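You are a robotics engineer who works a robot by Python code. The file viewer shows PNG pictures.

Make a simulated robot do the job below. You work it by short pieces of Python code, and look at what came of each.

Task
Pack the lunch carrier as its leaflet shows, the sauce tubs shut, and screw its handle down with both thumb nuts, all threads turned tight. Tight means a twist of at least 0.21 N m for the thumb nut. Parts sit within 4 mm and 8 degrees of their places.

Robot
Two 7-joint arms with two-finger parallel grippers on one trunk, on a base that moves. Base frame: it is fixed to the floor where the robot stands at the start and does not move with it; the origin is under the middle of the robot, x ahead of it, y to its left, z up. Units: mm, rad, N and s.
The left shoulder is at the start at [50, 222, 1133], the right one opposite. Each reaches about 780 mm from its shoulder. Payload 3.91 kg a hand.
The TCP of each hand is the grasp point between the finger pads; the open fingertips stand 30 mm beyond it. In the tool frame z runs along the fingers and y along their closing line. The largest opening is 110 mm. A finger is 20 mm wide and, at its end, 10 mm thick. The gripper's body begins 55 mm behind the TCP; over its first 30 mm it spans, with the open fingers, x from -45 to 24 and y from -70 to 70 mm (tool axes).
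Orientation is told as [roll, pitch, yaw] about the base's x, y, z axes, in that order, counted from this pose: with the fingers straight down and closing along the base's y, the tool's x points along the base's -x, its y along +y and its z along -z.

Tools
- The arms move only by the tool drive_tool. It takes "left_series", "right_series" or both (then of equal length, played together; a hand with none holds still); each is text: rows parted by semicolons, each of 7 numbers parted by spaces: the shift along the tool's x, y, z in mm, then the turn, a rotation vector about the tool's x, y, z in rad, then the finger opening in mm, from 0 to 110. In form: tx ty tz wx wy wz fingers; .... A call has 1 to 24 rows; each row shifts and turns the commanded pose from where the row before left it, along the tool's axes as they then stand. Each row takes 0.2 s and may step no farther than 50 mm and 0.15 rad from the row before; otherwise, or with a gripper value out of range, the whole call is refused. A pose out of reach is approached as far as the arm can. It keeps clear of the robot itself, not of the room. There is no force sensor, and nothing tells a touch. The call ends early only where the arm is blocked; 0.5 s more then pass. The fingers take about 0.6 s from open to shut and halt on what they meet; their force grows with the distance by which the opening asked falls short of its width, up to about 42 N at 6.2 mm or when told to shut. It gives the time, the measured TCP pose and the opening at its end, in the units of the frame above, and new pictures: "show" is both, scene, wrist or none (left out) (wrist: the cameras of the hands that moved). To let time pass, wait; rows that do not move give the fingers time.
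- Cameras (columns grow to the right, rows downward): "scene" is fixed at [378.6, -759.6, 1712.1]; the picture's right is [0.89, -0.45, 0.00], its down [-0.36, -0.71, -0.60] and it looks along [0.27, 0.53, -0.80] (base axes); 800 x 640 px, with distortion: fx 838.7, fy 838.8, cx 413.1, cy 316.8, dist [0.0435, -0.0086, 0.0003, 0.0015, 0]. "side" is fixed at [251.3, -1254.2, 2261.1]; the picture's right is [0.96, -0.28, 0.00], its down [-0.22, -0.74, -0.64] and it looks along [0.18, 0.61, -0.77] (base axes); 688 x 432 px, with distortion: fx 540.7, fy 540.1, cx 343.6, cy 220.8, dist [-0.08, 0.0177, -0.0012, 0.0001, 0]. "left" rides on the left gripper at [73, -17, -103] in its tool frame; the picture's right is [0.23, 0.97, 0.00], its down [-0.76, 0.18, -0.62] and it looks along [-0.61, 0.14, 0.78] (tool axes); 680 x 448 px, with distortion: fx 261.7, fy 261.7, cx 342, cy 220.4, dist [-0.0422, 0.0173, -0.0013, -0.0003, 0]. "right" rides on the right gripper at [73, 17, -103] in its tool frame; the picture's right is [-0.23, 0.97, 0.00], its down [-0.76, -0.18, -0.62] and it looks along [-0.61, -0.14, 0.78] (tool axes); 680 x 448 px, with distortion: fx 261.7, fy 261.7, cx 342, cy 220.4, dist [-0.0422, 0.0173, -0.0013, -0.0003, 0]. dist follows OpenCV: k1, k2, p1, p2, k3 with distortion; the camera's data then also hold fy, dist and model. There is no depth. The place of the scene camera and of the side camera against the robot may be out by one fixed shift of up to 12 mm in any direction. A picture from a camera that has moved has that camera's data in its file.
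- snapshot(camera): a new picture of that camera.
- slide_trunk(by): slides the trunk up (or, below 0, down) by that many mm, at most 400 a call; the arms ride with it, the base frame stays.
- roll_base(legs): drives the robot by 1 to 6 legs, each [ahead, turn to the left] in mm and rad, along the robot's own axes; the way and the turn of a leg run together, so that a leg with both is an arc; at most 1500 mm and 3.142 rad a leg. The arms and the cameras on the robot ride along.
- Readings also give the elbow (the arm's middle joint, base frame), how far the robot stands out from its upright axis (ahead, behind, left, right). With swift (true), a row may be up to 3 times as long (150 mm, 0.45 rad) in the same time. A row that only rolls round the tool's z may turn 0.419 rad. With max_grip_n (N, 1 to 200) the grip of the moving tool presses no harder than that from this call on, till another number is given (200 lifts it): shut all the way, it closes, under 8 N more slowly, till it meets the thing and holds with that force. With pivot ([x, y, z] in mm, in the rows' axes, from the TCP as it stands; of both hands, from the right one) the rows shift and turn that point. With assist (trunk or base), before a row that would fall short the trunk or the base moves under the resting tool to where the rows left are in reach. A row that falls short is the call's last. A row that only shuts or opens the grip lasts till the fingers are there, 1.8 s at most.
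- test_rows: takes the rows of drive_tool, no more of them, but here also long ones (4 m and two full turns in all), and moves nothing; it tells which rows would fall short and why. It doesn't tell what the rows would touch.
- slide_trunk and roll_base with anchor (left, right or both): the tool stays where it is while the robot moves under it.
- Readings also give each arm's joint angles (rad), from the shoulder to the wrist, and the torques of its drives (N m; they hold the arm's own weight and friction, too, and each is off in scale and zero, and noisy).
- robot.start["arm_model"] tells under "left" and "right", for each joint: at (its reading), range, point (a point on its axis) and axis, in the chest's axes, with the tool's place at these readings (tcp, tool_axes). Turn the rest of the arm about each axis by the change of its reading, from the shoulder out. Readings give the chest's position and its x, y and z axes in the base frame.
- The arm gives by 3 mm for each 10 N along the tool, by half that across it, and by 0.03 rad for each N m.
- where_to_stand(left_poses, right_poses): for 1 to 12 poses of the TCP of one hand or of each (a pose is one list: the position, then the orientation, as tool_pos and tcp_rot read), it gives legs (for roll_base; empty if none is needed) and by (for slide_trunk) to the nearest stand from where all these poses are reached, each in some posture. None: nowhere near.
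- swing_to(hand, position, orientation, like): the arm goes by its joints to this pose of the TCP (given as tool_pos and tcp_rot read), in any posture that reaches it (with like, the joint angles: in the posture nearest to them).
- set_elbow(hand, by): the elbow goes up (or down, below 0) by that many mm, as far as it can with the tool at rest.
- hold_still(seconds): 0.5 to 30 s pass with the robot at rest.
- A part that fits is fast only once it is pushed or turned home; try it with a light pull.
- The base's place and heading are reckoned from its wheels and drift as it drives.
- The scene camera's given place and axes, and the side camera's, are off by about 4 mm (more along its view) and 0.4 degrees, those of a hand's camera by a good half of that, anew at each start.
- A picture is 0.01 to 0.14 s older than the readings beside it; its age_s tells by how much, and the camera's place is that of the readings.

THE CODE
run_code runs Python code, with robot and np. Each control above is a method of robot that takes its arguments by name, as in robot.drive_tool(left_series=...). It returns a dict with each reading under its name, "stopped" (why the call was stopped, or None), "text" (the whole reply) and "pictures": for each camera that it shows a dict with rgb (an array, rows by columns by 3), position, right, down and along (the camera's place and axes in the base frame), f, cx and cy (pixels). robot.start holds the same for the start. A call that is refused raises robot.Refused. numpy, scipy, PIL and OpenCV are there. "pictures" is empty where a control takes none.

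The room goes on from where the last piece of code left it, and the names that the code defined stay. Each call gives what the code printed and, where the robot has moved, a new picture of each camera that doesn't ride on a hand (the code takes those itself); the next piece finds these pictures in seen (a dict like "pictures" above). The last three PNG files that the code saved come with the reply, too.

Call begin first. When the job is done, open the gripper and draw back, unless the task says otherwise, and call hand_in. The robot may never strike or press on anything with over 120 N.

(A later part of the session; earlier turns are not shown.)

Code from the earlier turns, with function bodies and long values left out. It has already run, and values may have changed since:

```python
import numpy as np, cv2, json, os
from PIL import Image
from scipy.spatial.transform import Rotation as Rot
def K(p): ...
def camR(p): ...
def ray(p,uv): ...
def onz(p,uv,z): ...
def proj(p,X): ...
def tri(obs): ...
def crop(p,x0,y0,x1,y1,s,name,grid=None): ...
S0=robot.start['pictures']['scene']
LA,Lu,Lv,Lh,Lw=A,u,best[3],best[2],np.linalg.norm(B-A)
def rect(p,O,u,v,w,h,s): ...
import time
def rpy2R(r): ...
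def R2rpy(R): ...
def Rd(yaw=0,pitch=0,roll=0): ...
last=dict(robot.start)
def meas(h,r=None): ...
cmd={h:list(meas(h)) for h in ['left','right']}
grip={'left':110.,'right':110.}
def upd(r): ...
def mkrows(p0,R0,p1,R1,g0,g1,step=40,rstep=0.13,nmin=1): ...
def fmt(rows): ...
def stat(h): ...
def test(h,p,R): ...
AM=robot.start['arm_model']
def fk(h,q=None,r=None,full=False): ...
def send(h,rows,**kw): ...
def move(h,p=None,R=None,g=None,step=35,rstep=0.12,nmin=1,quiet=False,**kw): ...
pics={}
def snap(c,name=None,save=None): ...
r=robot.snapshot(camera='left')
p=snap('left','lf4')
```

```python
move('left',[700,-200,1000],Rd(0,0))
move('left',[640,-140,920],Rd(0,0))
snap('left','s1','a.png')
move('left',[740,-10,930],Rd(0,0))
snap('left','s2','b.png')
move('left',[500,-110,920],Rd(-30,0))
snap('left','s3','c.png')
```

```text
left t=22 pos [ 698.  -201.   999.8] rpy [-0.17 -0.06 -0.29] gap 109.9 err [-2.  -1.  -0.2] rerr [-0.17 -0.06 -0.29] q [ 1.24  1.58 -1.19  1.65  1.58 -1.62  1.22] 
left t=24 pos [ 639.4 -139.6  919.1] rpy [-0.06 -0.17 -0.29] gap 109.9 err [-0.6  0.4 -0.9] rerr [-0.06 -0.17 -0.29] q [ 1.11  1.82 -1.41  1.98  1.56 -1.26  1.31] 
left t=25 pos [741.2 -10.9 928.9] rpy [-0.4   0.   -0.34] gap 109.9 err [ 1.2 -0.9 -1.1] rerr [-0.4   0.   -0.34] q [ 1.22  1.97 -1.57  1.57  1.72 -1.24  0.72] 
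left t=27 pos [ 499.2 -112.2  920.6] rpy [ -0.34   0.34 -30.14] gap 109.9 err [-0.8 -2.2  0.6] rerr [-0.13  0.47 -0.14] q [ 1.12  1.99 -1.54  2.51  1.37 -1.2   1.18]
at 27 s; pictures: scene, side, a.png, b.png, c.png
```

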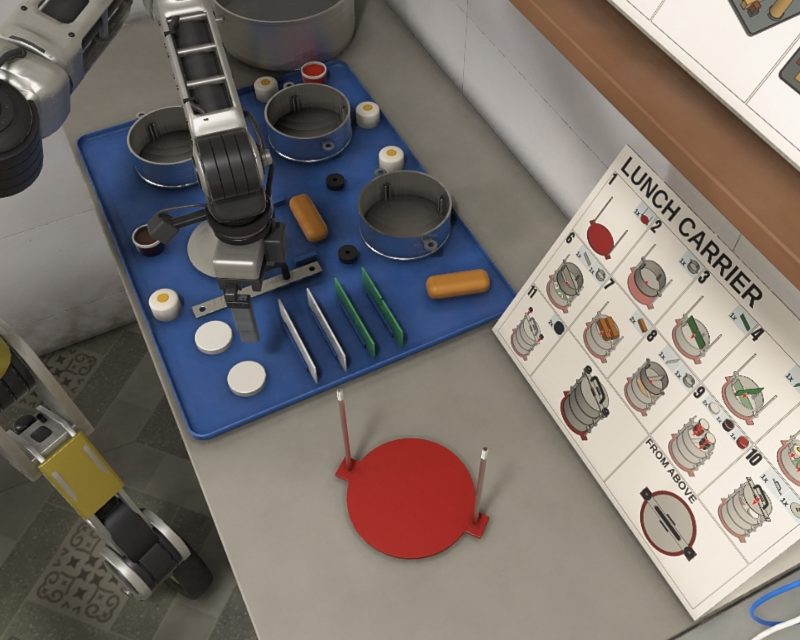

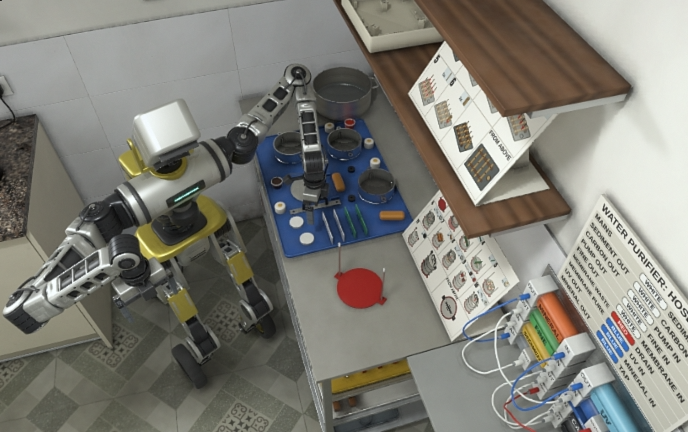

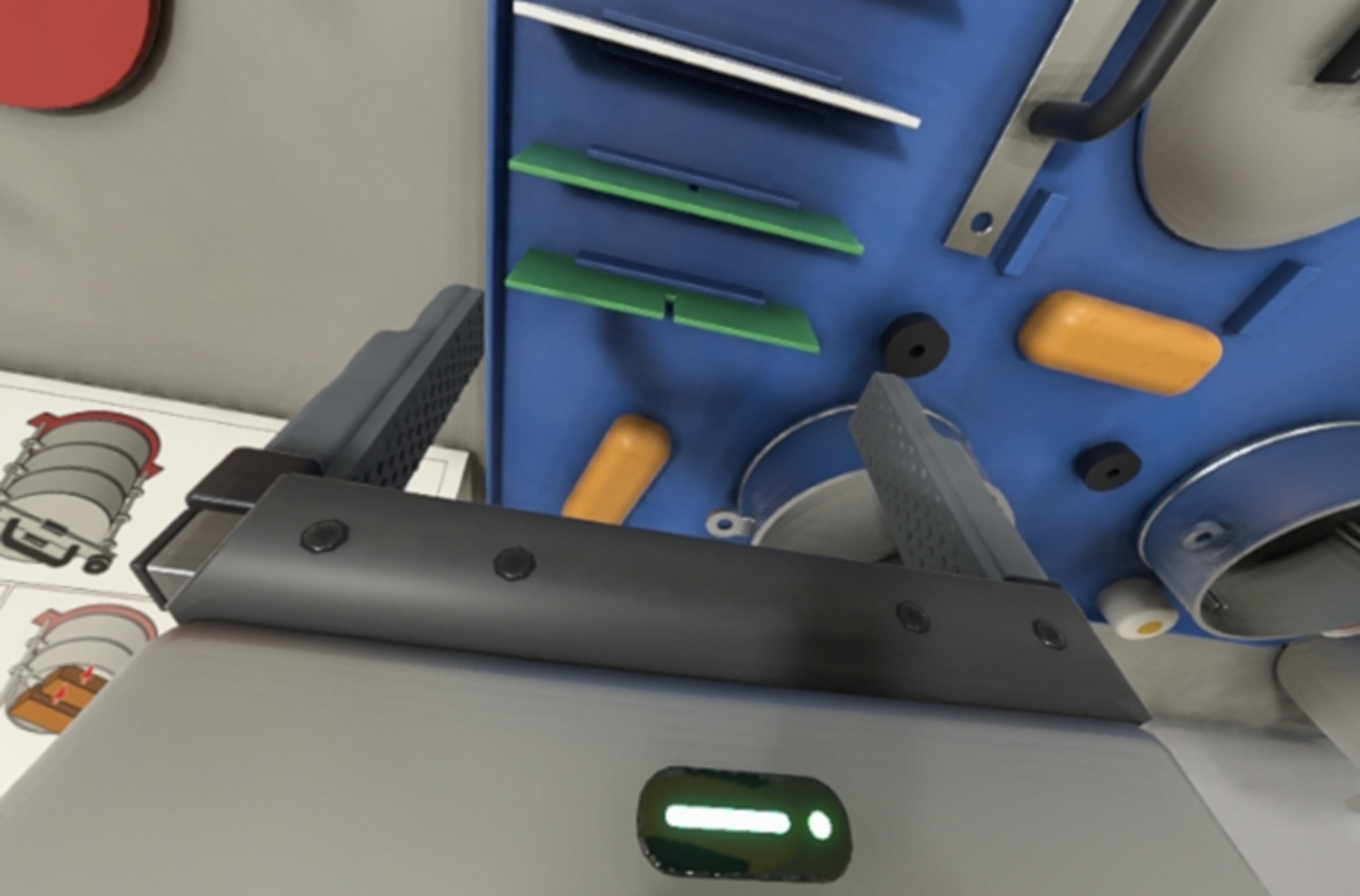

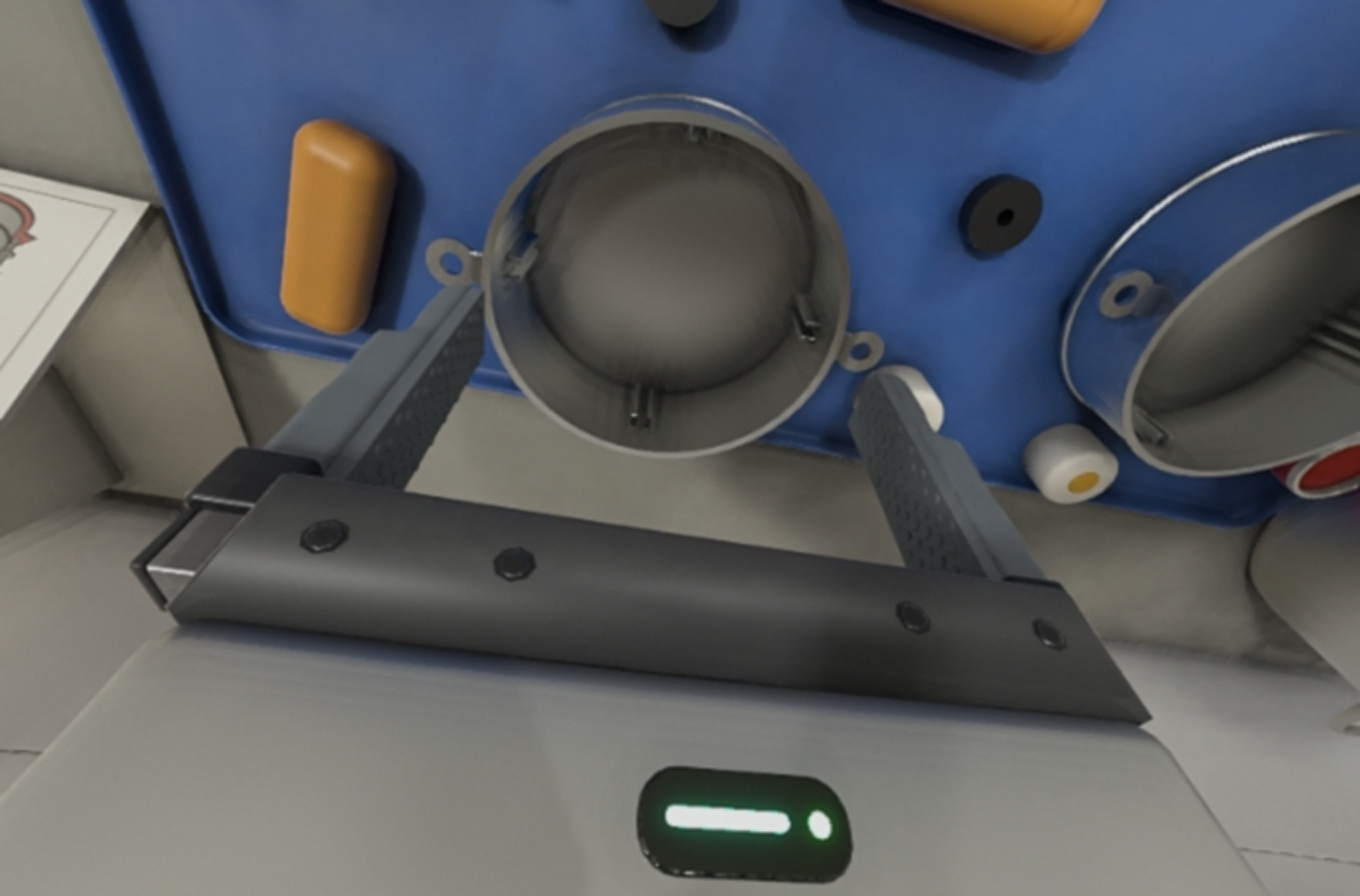

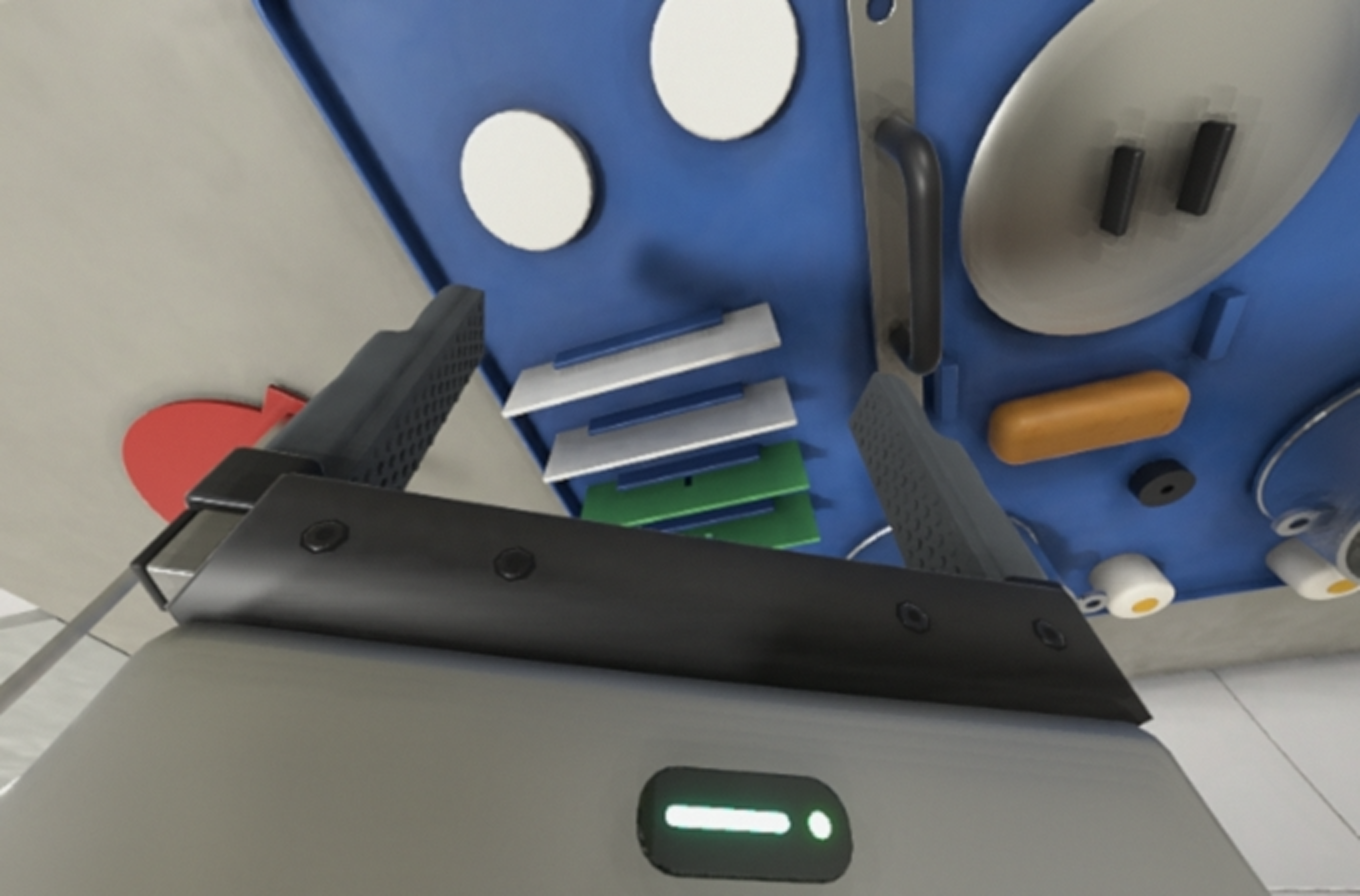

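```python
def Rt(yaw,pitch=0,roll=0): return Rd(yaw,pitch,roll)
def moveyaw(h,p,R,**kw):
    # go by yaw interpolation without taking the short way through a joint limit
    return move(h,p,R,**kw)
cal=[]
views=[(600,-90,930,0,0,0),(620,-70,930,45,0,0),(610,-70,930,90,0,0),(600,-70,950,90,20,0),(620,-80,950,45,0,20),(640,-80,950,0,20,0),(600,-90,950,0,0,-20),
(600,-90,930,-45,0,0),(600,-100,930,-90,0,0),(600,-90,950,-90,20,0),(600,-90,950,-90,-15,0),(590,-90,930,-135,0,0),(590,-80,930,-180,0,0),(590,-80,950,-180,20,0),(590,-80,950,-180,0,20),(590,-80,950,-180,0,-20),(600,-70,930,-215,0,0),(600,-70,1000,-150,0,0),(600,-90,1000,-60,0,0)]
for i,v in enumerate(views):
    ok=move('left',v[:3],Rd(*v[3:]))
    if not ok: break
    cal.append(snap('left','c%d'%i))
def sheet(ps,name,cols=4,crop=(0,0,680,300),s=0.6):
    ims=[cv2.resize(p['rgb'][crop[1]:crop[3],crop[0]:crop[2]] if isinstance(p,dict) else p,None,fx=s,fy=s,interpolation=cv2.INTER_AREA if s<1 else cv2.INTER_CUBIC) for p in ps]
    while len(ims)%cols: ims.append(np.zeros_like(ims[0]))
    Image.fromarray(np.vstack([np.hstack(ims[i:i+cols]) for i in range(0,len(ims),cols)])).save(name)
sheet(cal,'a.png')
```

```text
left t=29 pos [599.5 -91.2 930.5] rpy [-0.11  0.29  0.11] gap 109.9 err [-0.5 -1.2  0.5] rerr [-0.11  0.29  0.11] q [ 1.18  2.03 -1.52  2.18  1.54 -1.22  1.31] 
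left t=30 pos [618.6 -69.9 931.4] rpy [-0.    0.29 44.92] gap 109.9 err [-1.4  0.1  1.4] rerr [-0.2   0.2  -0.08] q [ 1.2   2.07 -1.55  2.11  1.57 -1.22  1.98] 
left t=32 pos [609.1 -70.7 929. ] rpy [ 0.17  0.23 90.01] gap 109.9 err [-0.9 -0.7 -1. ] rerr [-0.23  0.17  0.01] q [ 1.19  2.08 -1.55  2.15  1.56 -1.21  2.79] 
left t=33 pos [598.1 -71.9 950. ] rpy [ 0.06 20.34 89.95] gap 109.9 err [-1.9 -1.9  0. ] rerr [-0.34  0.05 -0.07] q [ 1.36  2.31 -1.67  2.19  1.76 -0.99  2.5 ] 
left t=36 pos [618.7 -81.6 950.6] rpy [20.11  0.   44.75] gap 109.9 err [-1.3 -1.6  0.6] rerr [ 0.08  0.08 -0.25] q [ 1.19  1.84 -1.44  1.89  1.73 -1.64  1.97] 
left t=38 pos [638.4 -81.4 949.9] rpy [-0.29 19.88 -0.11] gap 109.9 err [-1.6 -1.4 -0.1] rerr [-0.27 -0.12 -0.02] q [ 1.25  1.9  -1.49  1.75  1.93 -1.52  0.95] 
left t=39 pos [598.4 -90.8 950.3] rpy [-20.     0.06   0.23] gap 109.9 err [-1.6 -0.8  0.3] rerr [0.   0.06 0.23] q [ 1.37  2.26 -1.65  2.2   1.72 -1.    1.02] 
left t=41 pos [599.3 -91.5 931.6] rpy [  0.06  -0.34 -45.09] gap 109.9 err [-0.7 -1.5  1.6] rerr [-0.2  -0.28 -0.09] q [ 1.24  2.04 -1.54  2.19  1.54 -1.26  0.52] 
left t=43 pos [ 598.  -101.   931.4] rpy [ -0.11  -0.34 -90.01] gap 109.9 err [-2.  -1.   1.4] rerr [-0.34  0.11 -0.01] q [ 1.24  2.   -1.54  2.18  1.53 -1.27 -0.24] 
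left t=44 pos [598.5 -89.8 951.2] rpy [  0.11  19.94 -89.95] gap 109.9 err [-1.5  0.2  1.2] rerr [-0.06 -0.11  0.01] q [ 1.17  1.82 -1.38  2.13  1.51 -1.69 -0.1 ] 
left t=46 pos [598.4 -91.  950.1] rpy [  0.11 -15.01 -90.18] gap 109.9 err [-1.6 -1.   0.1] rerr [-0.01 -0.11 -0.15] q [ 1.33  2.21 -1.59  2.21  1.68 -1.08 -0.47] 
left t=48 pos [588.6 -90.3 930.7] rpy [   0.06    0.   -135.05] gap 109.9 err [-1.4 -0.3  0.7] rerr [-0.04 -0.04 -0.05] q [ 1.23  2.05 -1.54  2.23  1.53 -1.26 -1.03] 
left t=49 pos [588.1 -79.4 930.6] rpy [  0.06  -0.11 179.85] gap 109.9 err [-1.9  0.6  0.6] rerr [-0.06  0.11 -0.15] q [ 1.23  2.08 -1.55  2.23  1.54 -1.25 -1.84] 
left t=50 pos [587.1 -81.  950.9] rpy [  0.11  20.11 179.68] gap 109.9 err [-2.9 -1.   0.9] rerr [-0.11 -0.11 -0.36] q [ 1.22  2.16 -1.54  2.48  1.11 -1.24 -1.54] 
left t=52 pos [588.6 -81.2 950.9] rpy [  20.23    0.4  -179.97] gap 109.9 err [-1.4 -1.2  0.9] rerr [-0.23 -0.4   0.03] q [ 1.36  2.31 -1.65  2.24  1.73 -0.99 -2.15] 
left t=54 pos [588.1 -80.8 951. ] rpy [ -19.82    0.34 -179.91] gap 109.9 err [-1.9 -0.8  1. ] rerr [-0.18 -0.34  0.09] q [ 1.11  1.86 -1.37  2.18  1.5  -1.65 -1.66] 
left t=55 pos [599.6 -69.8 930.4] rpy [  0.23   0.11 145.19] gap 109.9 err [-0.4  0.2  0.4] rerr [-0.25  0.04  0.19] q [ 1.18  2.1  -1.55  2.19  1.54 -1.2  -2.5 ] 
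left t=58 pos [ 599.3  -69.9 1000.6] rpy [  -0.06   -0.06 -149.83] gap 109.9 err [-0.7  0.1  0.6] rerr [0.02 0.08 0.17] q [ 1.19  2.17 -1.29  2.2   1.72 -1.42 -1.41] 
left t=61 pos [ 597.6  -90.1 1002.2] rpy [  0.     0.11 -59.87] gap 109.9 err [-2.4 -0.1  2.2] rerr [0.1  0.06 0.13] q [ 1.08  2.11 -1.2   2.2   1.74 -1.38  0.22]
at 61 s; pictures: scene, side, a.png
```

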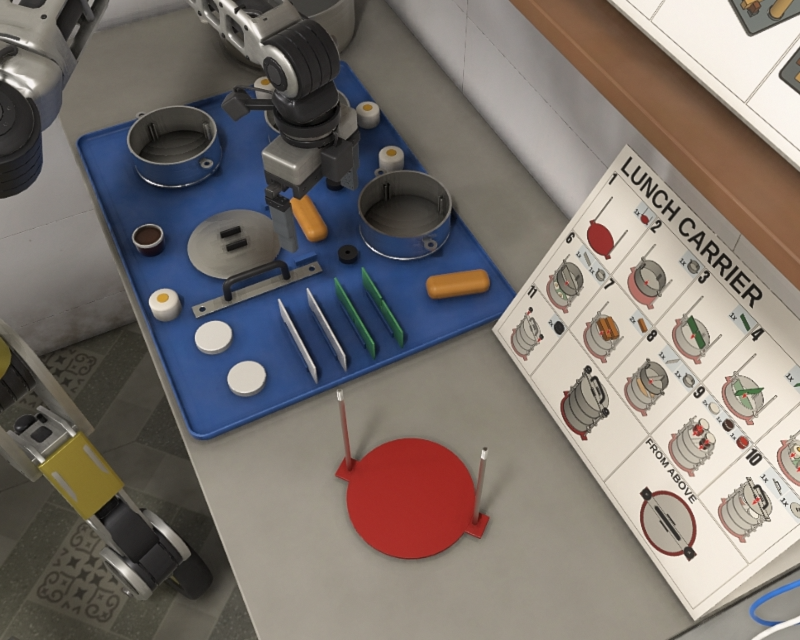

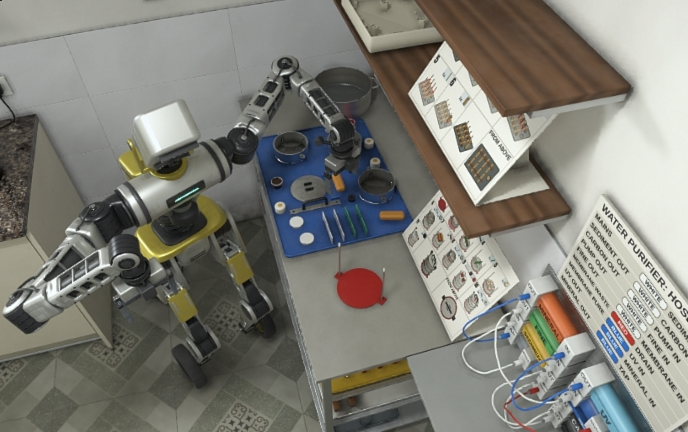

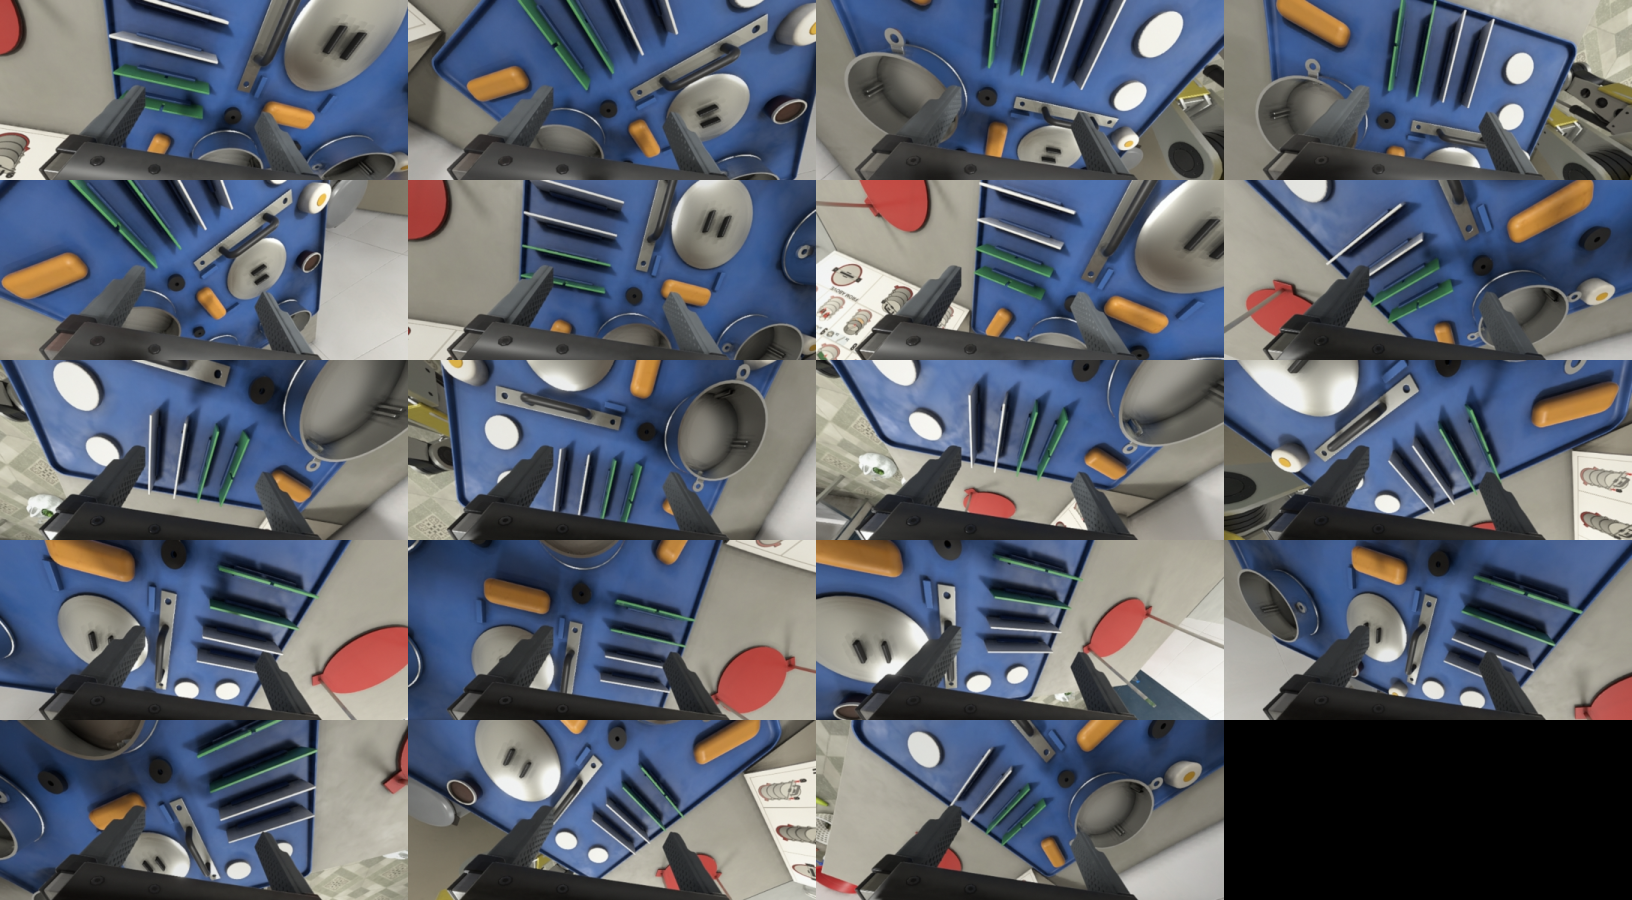

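```python
from scipy.optimize import least_squares
from scipy.spatial import ConvexHull
from scipy.ndimage import map_coordinates, gaussian_filter
errs=np.array([np.r_[p['tool']['left'][0]-p['cmd']['left'][0],Rot.from_matrix(p['tool']['left'][1]@p['cmd']['left'][1].T).as_rotvec()] for p in cal])
print(errs.mean(0)[:3],np.degrees(errs.mean(0)[3:]),errs.std(0)[:3],np.degrees(errs.std(0)[3:]))
fe=np.array([fk('left',p['q']['left'])[0]-p['tool']['left'][0] for p in cal]);print(fe.mean(0),fe.std(0))
# nominal hand-eye
he=[]
for p in cal:
    P,R=p['tool']['left']; he.append(np.r_[R.T@(p['position']-P),Rot.from_matrix(R.T@camR(p).T).as_rotvec()])
he=np.array(he);print(he.mean(0),he.std(0))
HE0={'left':he.mean(0)}
def fproj(C,Rc,p,X):
    c=(X-C)@Rc   # Rc columns = right,down,along
    z=np.maximum(c[:,2],1e-3);x=c[:,0]/z;y=c[:,1]/z;r2=x*x+y*y;k1,k2,p1,p2,k3=p['dist']
    d=1+k1*r2+k2*r2*r2
    return np.c_[p['f']*(x*d+2*p1*x*y+p2*(r2+2*x*x))+p['cx'],p['fy']*(y*d+p1*(r2+2*y*y)+2*p2*x*y)+p['cy']]
def circ(c,r,n=48):
    a=np.arange(n)*2*np.pi/n; return np.c_[c[0]+r*np.cos(a),c[1]+r*np.sin(a),np.full(n,c[2])]
def cyl(x,y,z0,z1,r,r1=None,n=48): return np.vstack([circ((x,y,z0),r,n),circ((x,y,z1),r if r1 is None else r1,n)])
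def box(x,y,z0,z1,a,l,w):
    u=np.array([np.cos(a),np.sin(a),0]);v=np.array([-u[1],u[0],0])
    return np.array([np.array([x,y,z])+i*l/2*u+j*w/2*v for z in(z0,z1) for i in(-1,1) for j in(-1,1)])
def handmask(p,h='left',m=4):
    M=np.zeros(p['rgb'].shape[:2],np.uint8)
    poly=np.array([[0,400],[62,282],[92,244],[112,220],[150,232],[532,286],[576,356],[680,448],[0,448]])
    if h=='right': poly[:,0]=684-poly[:,0]
    cv2.fillPoly(M,[poly.astype(np.int32)],1)
    e=HE0[h];Rc=Rot.from_rotvec(e[3:]).as_matrix();g=p['gap'][h]/2
    for s in(-1,1):
        for V in [[[x,s*(g+t),z] for x in(-11,11) for t in(-1,11) for z in(-50,31)],[[x,s*(g+t),z] for x in(-11,11) for t in(0,19) for z in(-50,5)]]:
            uv=fproj(e[:3],Rc,p,np.array(V,float));cv2.fillConvexPoly(M,cv2.convexHull(uv.astype(np.int32)),1)
    return cv2.dilate(M,np.ones((2*m+1,2*m+1),np.uint8))>0
def hullsamples(C,Rc,p,V,sp=2.5):
    c=(V-C)@Rc
    if c[:,2].min()<15: return None
    nn=c[:,:2]/c[:,2:]
    if np.abs(nn).min(0).max()>1.8 and (np.ptp(np.sign(nn),axis=0)==0).any() and np.abs(nn).max()>3: return None
    try: hv=ConvexHull(nn).vertices
    except Exception: return None
    I=[];J=[];T=[]
    for i,j in zip(hv,np.roll(hv,-1)):
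        L=np.linalg.norm(nn[i]-nn[j])*p['f'];n=int(min(200,max(1,round(L/sp))))
        for k in range(n):
            t=(k+.5)/n
            if L>8 and min(t,1-t)*L<1.5: continue
            I.append(i);J.append(j);T.append(t)
    I=np.array(I);J=np.array(J);T=np.array(T)[:,None]
    X=V[I]*(1-T)+V[J]*T
    uv=fproj(C,Rc,p,X);d=V[J]-V[I];d/=np.linalg.norm(d,axis=1)[:,None]
    t=fproj(C,Rc,p,X+0.01*d)-uv;t/=np.linalg.norm(t,axis=1)[:,None]+1e-12
    return I,J,T,uv,np.c_[t[:,1],-t[:,0]],X
def findedges(p,uv,n,w,win,thr,mask=None):
    key=('ch',tuple(w) if w is not None else None)
    if key not in p:
        f=p['rgb'].astype(float)
        p[key]=gaussian_filter(f@np.array(w,float),0.5) if w is not None else gaussian_filter(f,(0.5,0.5,0))
    im=p[key];H,W=im.shape[:2]
    s=np.arange(-win-1,win+1.01,0.25)
    P=uv[:,None,:]+s[None,:,None]*n[:,None,:]
    if w is not None:
        v=map_coordinates(im,[P[...,1],P[...,0]],order=1,mode='nearest');g=(v[:,:-4]-v[:,4:])
    else:
        v=np.stack([map_coordinates(im[...,c],[P[...,1],P[...,0]],order=1,mode='nearest') for c in range(3)],-1);g=np.linalg.norm(v[:,:-4]-v[:,4:],axis=2)
    ss=s[2:-2];k=np.argmax(g*np.exp(-0.5*(ss/(1.5*win))**2),1)
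    ok=(k>0)&(k<len(ss)-1);k=np.clip(k,1,len(ss)-2);r=np.arange(len(k));gm=g[r,k]
    wt=np.clip(g-0.6*gm[:,None],0,None)*(np.abs(ss[None,:]-ss[k][:,None])<=1.5)
    off=(wt*ss).sum(1)/(wt.sum(1)+1e-9)
    ok&=(gm>thr)&(uv[:,0]>3)&(uv[:,0]<W-4)&(uv[:,1]>3)&(uv[:,1]<H-4)
    if mask is not None: ok&=~mask[np.clip(uv[:,1],0,H-1).astype(int),np.clip(uv[:,0],0,W-1).astype(int)]
    return uv+off[:,None]*n,ok
OFF=errs.mean(0)
for p in pics.values():
    if 'tool' in p:
        Pm,Rm=p['tool']['left'];Pc,Rc=p['cmd']['left'];Pc=Pc+OFF[:3];Rc=Rot.from_rotvec(OFF[3:]).as_matrix()@Rc
        p['est']=(0.6*Pc+0.4*Pm,Rot.from_rotvec(0.4*Rot.from_matrix(Rm@Rc.T).as_rotvec()).as_matrix()@Rc);p['hand']='left';p['mask']=handmask(p)
cmd['left']=[cmd['left'][0]+OFF[:3],Rot.from_rotvec(OFF[3:]).as_matrix()@cmd['left'][1]]
s1,s3=pics['s1'],pics['s3']
def h2(u,v): return (u/2-.25,v/2-.25)
print('w2 ends',onz(s1,h2(515,7),842),onz(s1,h2(919,123),842))
print('g2 ends',onz(s1,h2(510,164),842),onz(s1,h2(863,251),842))
print('g1 ends',tri([(s1,h2(506,284)),(S0,(402,330))]),tri([(s1,h2(819,350)),(s3,h2(819,541))]))
print('g2',tri([(s1,h2(863,251)),(s3,h2(808,488))]),'w2',tri([(s1,h2(919,123)),(s3,h2(796,424))]),tri([(s1,h2(515,7)),(s3,h2(544,480))]))
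print('w1',onz(s3,h2(503,415),842),onz(s3,h2(780,345),842))
print('nut2',onz(s1,h2(917,350),818),'nut1',tri([(s1,h2(1112,469)),(s3,h2(1166,489)),(pics['s2'],h2(1005,217))]))
print('caps',onz(s3,h2(527,180),818),onz(s3,h2(724,52),818))
b0=pics['b0'];print('base',onz(b0,h2(675,183),805),onz(b0,h2(730,78),984),onz(b0,h2(627,470),984))
```

```text
[-1.47 -0.7   0.7 ] [-0.13 -0.01 -0.01] [0.63 0.7  0.69] [0.13 0.18 0.15]
[ 0.39 -0.4   0.14] [0.5  0.63 2.46]
[  73.16  -16.9  -102.76   -0.57   -0.45    1.29] [0.64 0.77 0.83 0.   0.   0.  ]
w2 ends [ 571.93 -202.35  842.  ] [572.09 -83.55 842.  ]
g2 ends [ 611.24 -202.58  842.  ] [611.54 -83.69 842.  ]
g1 ends (array([ 647.12, -200.43,  851.52]), [0.3, 0.3]) (array([652.6 , -82.61, 838.47]), [0.0, 0.0])
g2 (array([612.34, -82.42, 838.57]), [0.1, 0.1]) w2 (array([572.28, -81.95, 838.49]), [0.2, 0.2]) (array([ 572.03, -203.81,  836.83]), [0.2, 0.2])
w1 [ 528.93 -200.82  842.  ] [530.31 -81.59 842.  ]
nut2 [652.21 -32.13 818.  ] nut1 (array([695.02, 110.29, 814.78]), [0.5, 0.6, 0.1])
caps [ 451.36 -155.93  818.  ] [435.62 -78.28 818.  ]
base [ 555.21 -386.9   805.  ] [ 514.47 -332.03  984.  ] [ 609.49 -451.49  984.  ]
at 61 s; pictures: none, as the robot has not moved
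```

```python
he2=[]
for p in cal:
    P,R=p['cmd']['left'];P=P+OFF[:3];R=Rot.from_rotvec(OFF[3:]).as_matrix()@R
    he2.append(np.r_[R.T@(p['position']-P),np.degrees(Rot.from_matrix(R.T@camR(p).T@Rot.from_rotvec(HE0['left'][3:]).as_matrix().T).as_rotvec())])
he2=np.array(he2);print(he2.mean(0),he2.std(0))
print(np.degrees(he.std(0)[3:]))
W_WHITE=(1,0,0);W_GREEN=(0,1,-1);W_BLACK=(0,0,-1);W_RED=(1,-1,0);W_OR=(1,0,-1)
objs={
 'w1':dict(x=[529.7,-142,808,838,np.pi/2,121,3],f=lambda x:[box(*x)],w=W_WHITE,thr=15,zmin=822),
 'w2':dict(x=[572,-143,808,838,np.pi/2,121,3],f=lambda x:[box(*x)],w=W_WHITE,thr=15,zmin=822),
 'g2':dict(x=[612,-143,808,838,np.pi/2,121,3],f=lambda x:[box(*x)],w=W_GREEN,thr=8,zmin=822),
 'g1':dict(x=[652.5,-143,808,838,np.pi/2,121,3],f=lambda x:[box(*x)],w=W_GREEN,thr=8,zmin=822),
 'cap1':dict(x=[451.5,-156,808,817,24],f=lambda x:[cyl(*x)],w=W_WHITE,thr=20),
 'cap2':dict(x=[435.5,-78,808,817,24],f=lambda x:[cyl(*x)],w=W_WHITE,thr=20),
 'nut2':dict(x=[652.5,-32,806,816,13],f=lambda x:[cyl(*x)],w=W_BLACK,thr=10),
 'nut1':dict(x=[695,110,806,816,13],f=lambda x:[cyl(*x)],w=W_BLACK,thr=10),
 'base':dict(x=[561,-391,800,805,72],f=lambda x:[cyl(*x,n=96)],w=W_RED,thr=15),
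}
HE={'left':HE0['left'].copy()}
def campose(p,he=None,d=None):
    if 'hand' not in p: return np.array(p.get('C',p['position']),float),p.get('Rc',camR(p).T)
    he=HE[p['hand']] if he is None else he
    P,R=p['est']; d=p.get('d',np.zeros(6)) if d is None else d
    P=P+d[:3];R=Rot.from_rotvec(d[3:]).as_matrix()@R
    return P+R@he[:3],R@Rot.from_rotvec(he[3:]).as_matrix()
def collect(p,o,win):
    C,Rc=campose(p);out=[]
    for k,V in enumerate(o['f'](np.array(o['x'],float))):
        hs=hullsamples(C,Rc,p,V)
        if hs is None: continue
        I,J,T,uv,n,X=hs
        w=o['w'][k] if isinstance(o['w'],list) else o['w']
        e,ok=findedges(p,uv,n,w,win,o['thr'],p.get('mask'))
        if 'zmin' in o: ok&=X[:,2]>o['zmin']
        if 'sel' in o: ok&=o['sel'](k,X,C,np.array(o['x']))
        if ok.sum()>=4: out.append((k,I[ok],J[ok],T[ok],e[ok],n[ok]))
    return out
def resid(p,C,Rc,Vs,ob):
    return [((fproj(C,Rc,p,Vs[k][I]*(1-T)+Vs[k][J]*T)-e)*n).sum(1) for k,I,J,T,e,n in ob]
def draw(p,os_,s=2,box_=None,win=None):
    x0,y0,x1,y1=box_ or (0,0,p['rgb'].shape[1],300 if 'hand' in p else p['rgb'].shape[0])
    im=cv2.resize(np.ascontiguousarray(p['rgb'][y0:y1,x0:x1]),None,fx=s,fy=s,interpolation=cv2.INTER_CUBIC);C,Rc=campose(p)
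    for o in os_:
        for V in o['f'](np.array(o['x'],float)):
            hs=hullsamples(C,Rc,p,V)
            if hs is None: continue
            for u in hs[3]:
                u=(u-[x0,y0]+.5)*s-.5
                if abs(u).max()<5000: cv2.circle(im,(int(round(u[0])),int(round(u[1]))),0 if s<4 else 1,(255,0,255),-1)
    return im
sheet([draw(p,objs.values()) for p in [cal[0],cal[3],cal[9],cal[13]]],'a.png',cols=1,s=1)
```

```text
[  73.04  -17.25 -102.82   -0.05    0.06   -0.  ] [0.79 0.72 0.78 0.11 0.14 0.16]
[0.07 0.08 0.07]
at 61 s; pictures: none, as the robot has not moved
```

View /workdir/runs/start0/a.png

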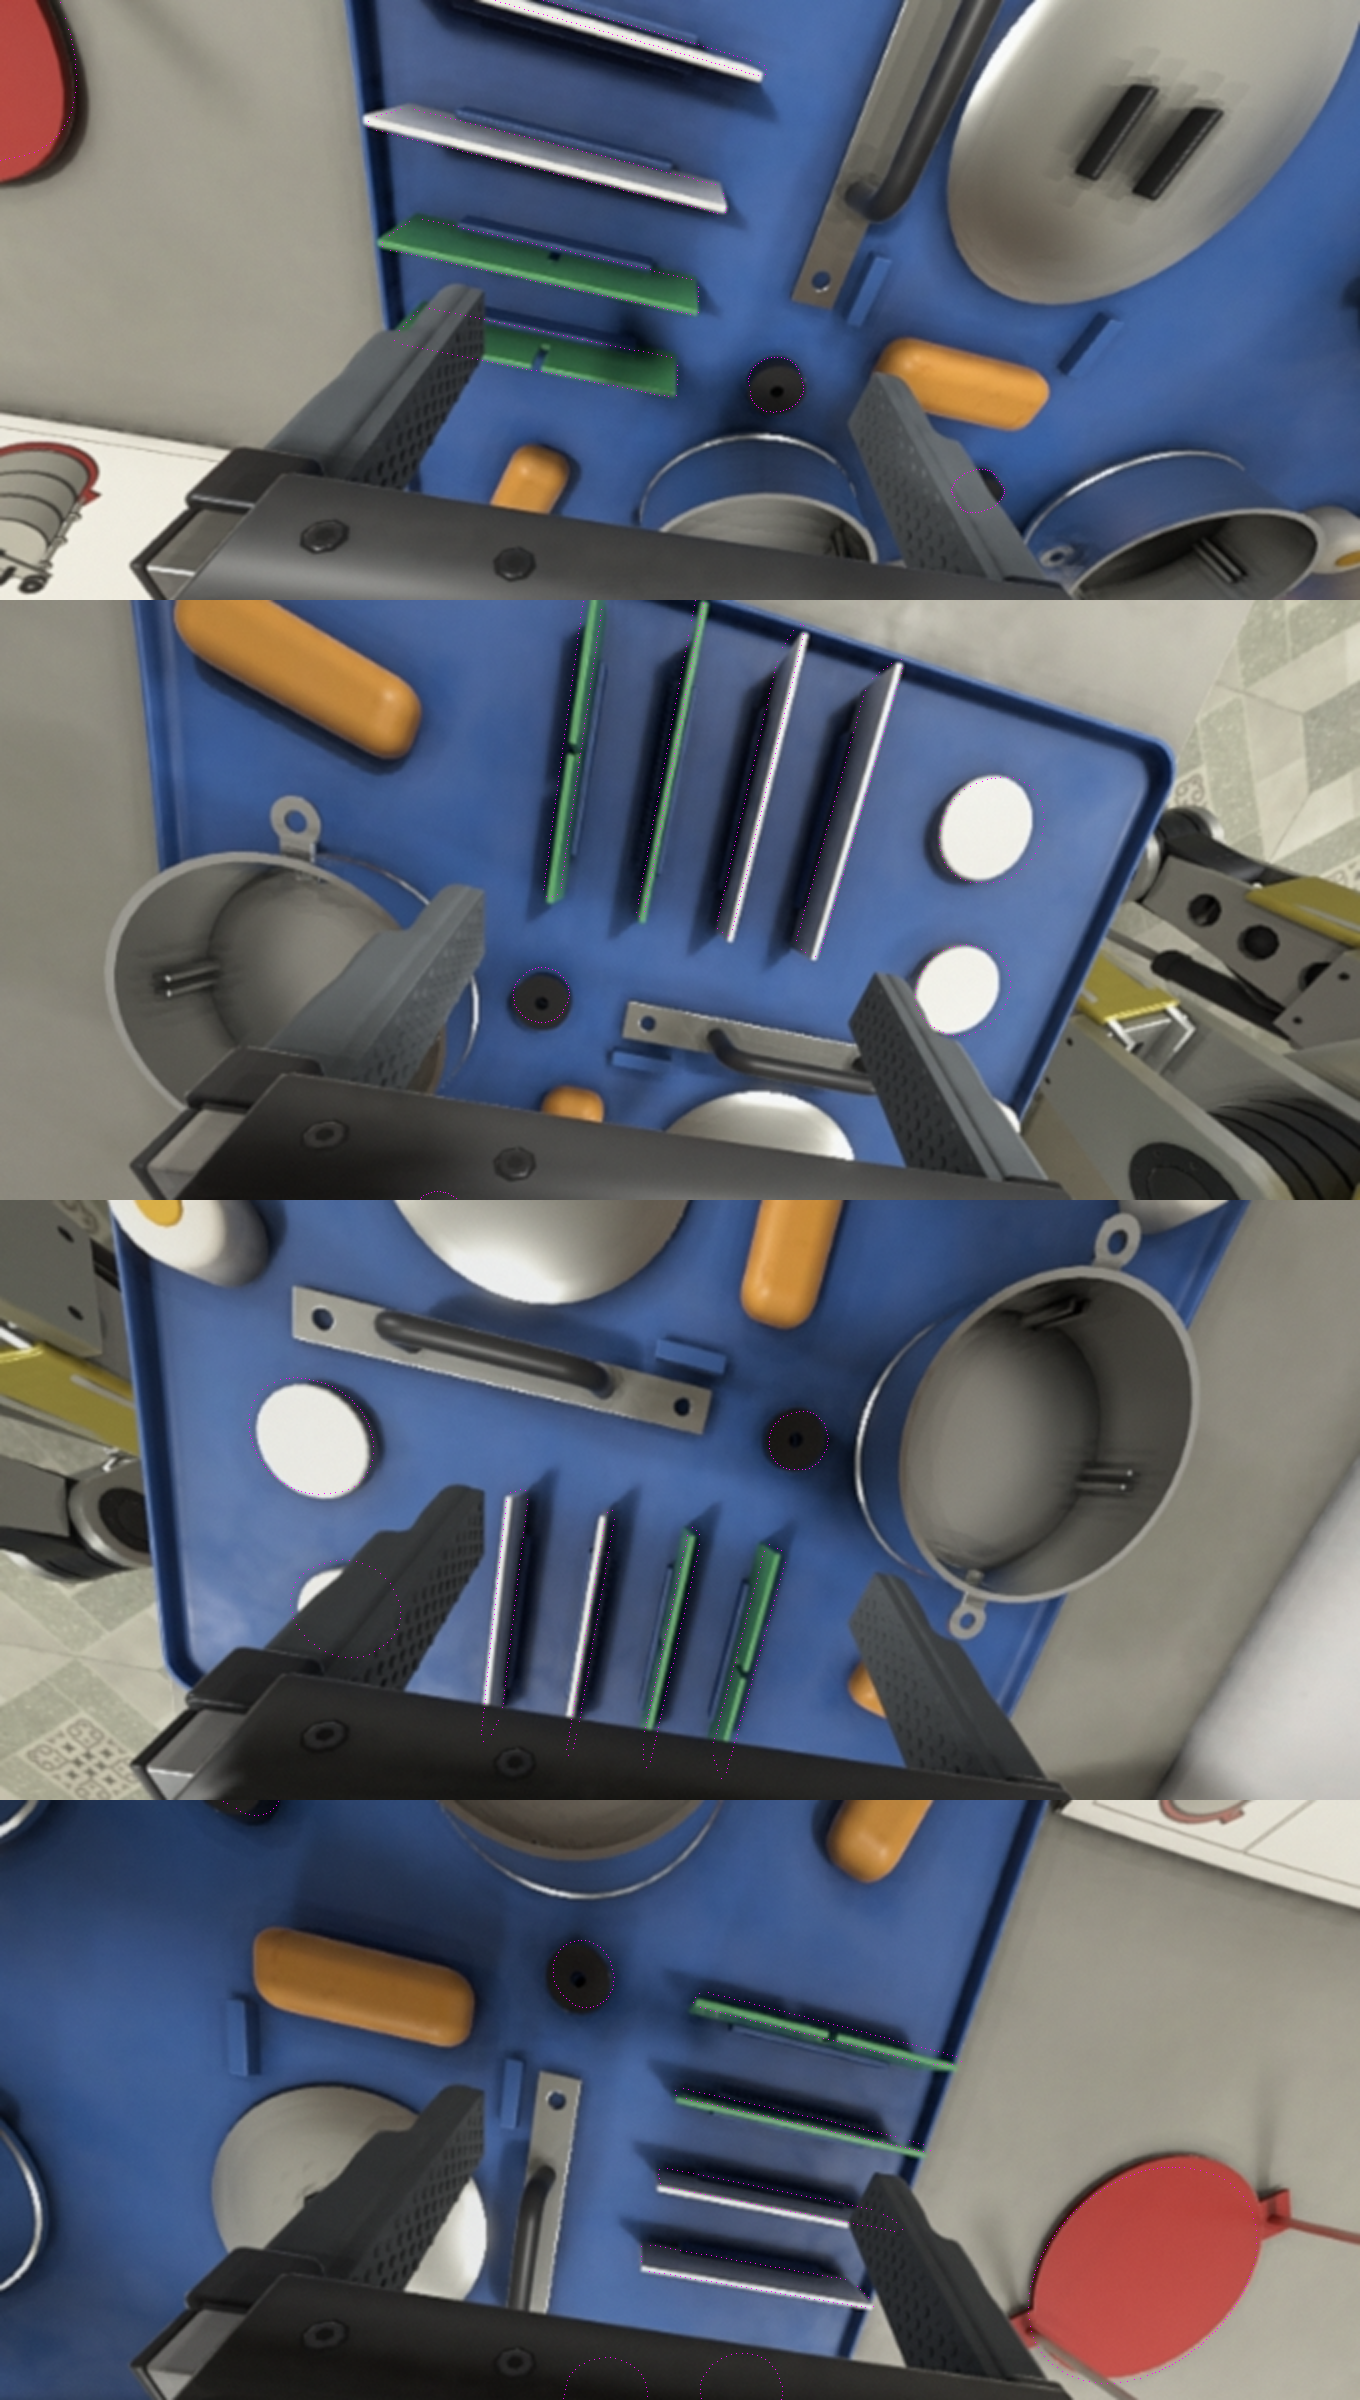

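```python
def estpose(p,h,usecmd=True,off=np.zeros(3)):
    Pm,Rm=p['tool'][h];e=HE0[h]
    Rk=camR(p).T@Rot.from_rotvec(e[3:]).as_matrix().T
    R=Rot.from_matrix([Rm,Rk]).mean(weights=[.4,.6]).as_matrix()
    Pk=np.array(p['position'])-Rk@e[:3]
    P=(0.38*Pm+0.27*Pk+0.35*(p['cmd'][h][0]+off)) if usecmd else 0.6*Pm+0.4*Pk
    return P,R
for p in pics.values():
    p['est']=estpose(p,'left',True,OFF[:3]);p['d']=np.zeros(6)
topsel=lambda i: (lambda k,X,C,x: X[:,2]>x[i]-0.01)
for n in ['w1','w2','g1','g2']:
    objs[n].pop('zmin',None);objs[n]['sel']=lambda k,X,C,x: X[:,2]>x[3]-12;objs[n]['fix']=[2]
for n in ['cap1','cap2','base']:
    objs[n]['sel']=topsel(3);objs[n]['fix']=[2]
from scipy.sparse import lil_matrix
def bundle(ps,os_,wins=(4,3,2,1.5),he=False,poses=True,sp=0.35,sr=0.06,spx=1.0,verbose=True,h='left',fs=0.4):
    for win in wins:
        obs=[[collect(p,o,win) for o in os_] for p in ps]
        free=[[i for i in range(len(o['x'])) if i not in o.get('fix',[])] for o in os_]
        x0=np.concatenate([np.array(o['x'],float)[f] for o,f in zip(os_,free)]+[HE[h] if he else []]+[p.get('d',np.zeros(6)) for p in ps if poses and 'hand' in p])
        def unpack(x):
            i=0;xs=[]
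            for o,f in zip(os_,free):
                v=np.array(o['x'],float);v[f]=x[i:i+len(f)];i+=len(f);xs.append(v)
            H=None
            if he: H=x[i:i+6];i+=6
            ds=[]
            for p in ps:
                if poses and 'hand' in p: ds.append(x[i:i+6]);i+=6
                else: ds.append(None)
            return xs,H,ds
        def fun(x,raw=False):
            xs,H,ds=unpack(x);Vs=[o['f'](v) for o,v in zip(os_,xs)];r=[];pr=[]
            for p,ob,d in zip(ps,obs,ds):
                C,Rc=campose(p,H,d)
                for V,b in zip(Vs,ob): r+=resid(p,C,Rc,V,b)
                if d is not None: pr.append(np.r_[d[:3]/sp,np.degrees(d[3:])/sr])
            for o,v in zip(os_,xs):
                if 'prior' in o: pr.append(np.atleast_1d(o['prior'](v)))
            r=np.concatenate(r)
            if raw: return r
            return np.concatenate([np.sign(r)*fs*np.sqrt(np.log1p((r/fs)**2))/spx]+pr)
        s=least_squares(fun,x0,x_scale='jac',max_nfev=12)
        xs,H,ds=unpack(s.x)
        for o,v in zip(os_,xs): o['x']=v
        if he: HE[h]=H
        for p,d in zip(ps,ds):
            if d is not None: p['d']=d
    r=fun(s.x,True)
    if verbose: print('n',len(r),'median |r|',round(np.median(np.abs(r)),3),'inl',round((np.abs(r)<.6).mean(),2))
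    return s
t0=time.time()
ps=cal+[pics[k] for k in ['s1','s2','s3','b0']]
s=bundle(ps,list(objs.values()),wins=(4,2.5),he=True)
print(time.time()-t0)
print(HE['left']-HE0['left'],np.degrees(HE['left'][3:]-HE0['left'][3:]))
for n,o in objs.items(): print(n,o['x'])
```

```text
n 6628 median |r| 0.088 inl 0.98
83.70844912528992
[ 1.33  0.15 -0.25 -0.    0.    0.  ] [-0.21  0.09  0.29]
w1 [ 529.77 -141.55  808.    840.07    1.56  121.05    2.82]
w2 [ 569.78 -141.94  808.    840.01    1.56  120.99    2.86]
g2 [ 609.86 -142.32  808.    839.79    1.56  120.57    3.08]
g1 [ 649.89 -142.8   808.    839.9     1.56  120.61    2.84]
cap1 [ 452.72 -157.94  808.    812.74   24.03]
cap2 [436.91 -77.79 808.   812.96  24.04]
nut2 [650.87 -31.44 809.18 819.28  13.88]
nut1 [694.09 108.62 808.79 819.33  13.79]
base [ 564.62 -392.57  800.    805.43   74.15]
at 61 s; pictures: none, as the robot has not moved
```

```python
s=bundle(ps,list(objs.values()),wins=(1.5,),he=True)
print(HE['left']-HE0['left'],np.degrees(HE['left'][3:]-HE0['left'][3:]))
cov=np.linalg.inv(s.jac.T@s.jac);nf=sum(len(o['x'])-len(o.get('fix',[])) for o in objs.values())
print('he sd',np.sqrt(np.diag(cov))[nf:nf+6]*[1,1,1,57,57,57])
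for n,o in objs.items(): print(n,o['x'],np.degrees(o['x'][4]) if n[0] in 'wg' else '')
D=np.array([p['d'] for p in ps]);print(D[:,:3].std(0),np.degrees(D[:,3:].std(0)))
print(np.c_[D[:,:3],np.degrees(D[:,3:])])
Image.fromarray(draw(S0,objs.values(),s=3,box_=(130,150,520,570))).save('a.png')
robot.snapshot(camera='side');
```

```text
n 6621 median |r| 0.088 inl 0.98
[ 1.33  0.15 -0.25 -0.    0.    0.  ] [-0.21  0.09  0.28]
he sd [0.22 0.16 0.45 0.04 0.04 0.06]
w1 [ 529.77 -141.55  808.    840.07    1.56  121.07    2.82] 89.45189299042194
w2 [ 569.78 -141.94  808.    840.01    1.56  121.      2.86] 89.46653248137629
g2 [ 609.86 -142.31  808.    839.79    1.56  120.56    3.09] 89.43043433767541
g1 [ 649.89 -142.79  808.    839.91    1.56  120.64    2.84] 89.45655076585639
cap1 [ 452.71 -157.94  808.    812.76   24.03] 
cap2 [436.91 -77.8  808.   812.98  24.04] 
nut2 [650.86 -31.44 809.19 819.28  13.88] 
nut1 [694.09 108.63 808.78 819.31  13.79] 
base [ 564.62 -392.57  800.    805.43   74.15] 
[0.29 0.21 0.23] [0.03 0.03 0.06]
[[ 0.14  0.24  0.15  0.03 -0.01 -0.02]
 [-0.27 -0.54 -0.14 -0.03  0.    0.01]
 [-0.28  0.31  0.07  0.   -0.03 -0.15]
 [ 0.17 -0.17  0.14 -0.02  0.02  0.02]
 [ 0.47  0.01  0.2  -0.02 -0.02  0.14]
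 [-0.04 -0.14 -0.32 -0.    0.    0.04]
 [-0.65  0.33  0.32  0.05  0.02 -0.05]
 [-0.21  0.11 -0.54  0.01  0.04  0.15]
 [-0.29  0.21 -0.28  0.02 -0.01 -0.02]
 [-0.03  0.14 -0.07  0.01  0.01 -0.03]
 [ 0.32 -0.26  0.51 -0.04  0.04  0.04]
 [-0.14  0.01  0.12 -0.    0.01 -0.01]
 [ 0.05 -0.01 -0.01  0.02  0.   -0.02]
 [-0.18  0.21  0.1  -0.02  0.02  0.  ]
 [ 0.06 -0.19  0.17 -0.04  0.02 -0.04]
 [ 0.27  0.02 -0.33  0.01 -0.02  0.01]
 [-0.02  0.29 -0.12  0.05 -0.03 -0.05]
 [-0.08 -0.01  0.23 -0.01  0.03 -0.01]
 [ 0.32 -0.02 -0.18  0.01 -0.04 -0.01]
 [-0.46  0.01 -0.07 -0.02  0.02 -0.  ]
 [ 0.05 -0.15 -0.12 -0.02 -0.01  0.  ]
 [ 0.49 -0.23  0.05  0.03 -0.06 -0.06]
 [ 0.31 -0.18  0.12 -0.03 -0.05  0.01]]
at 61 s; pictures: a.png
```

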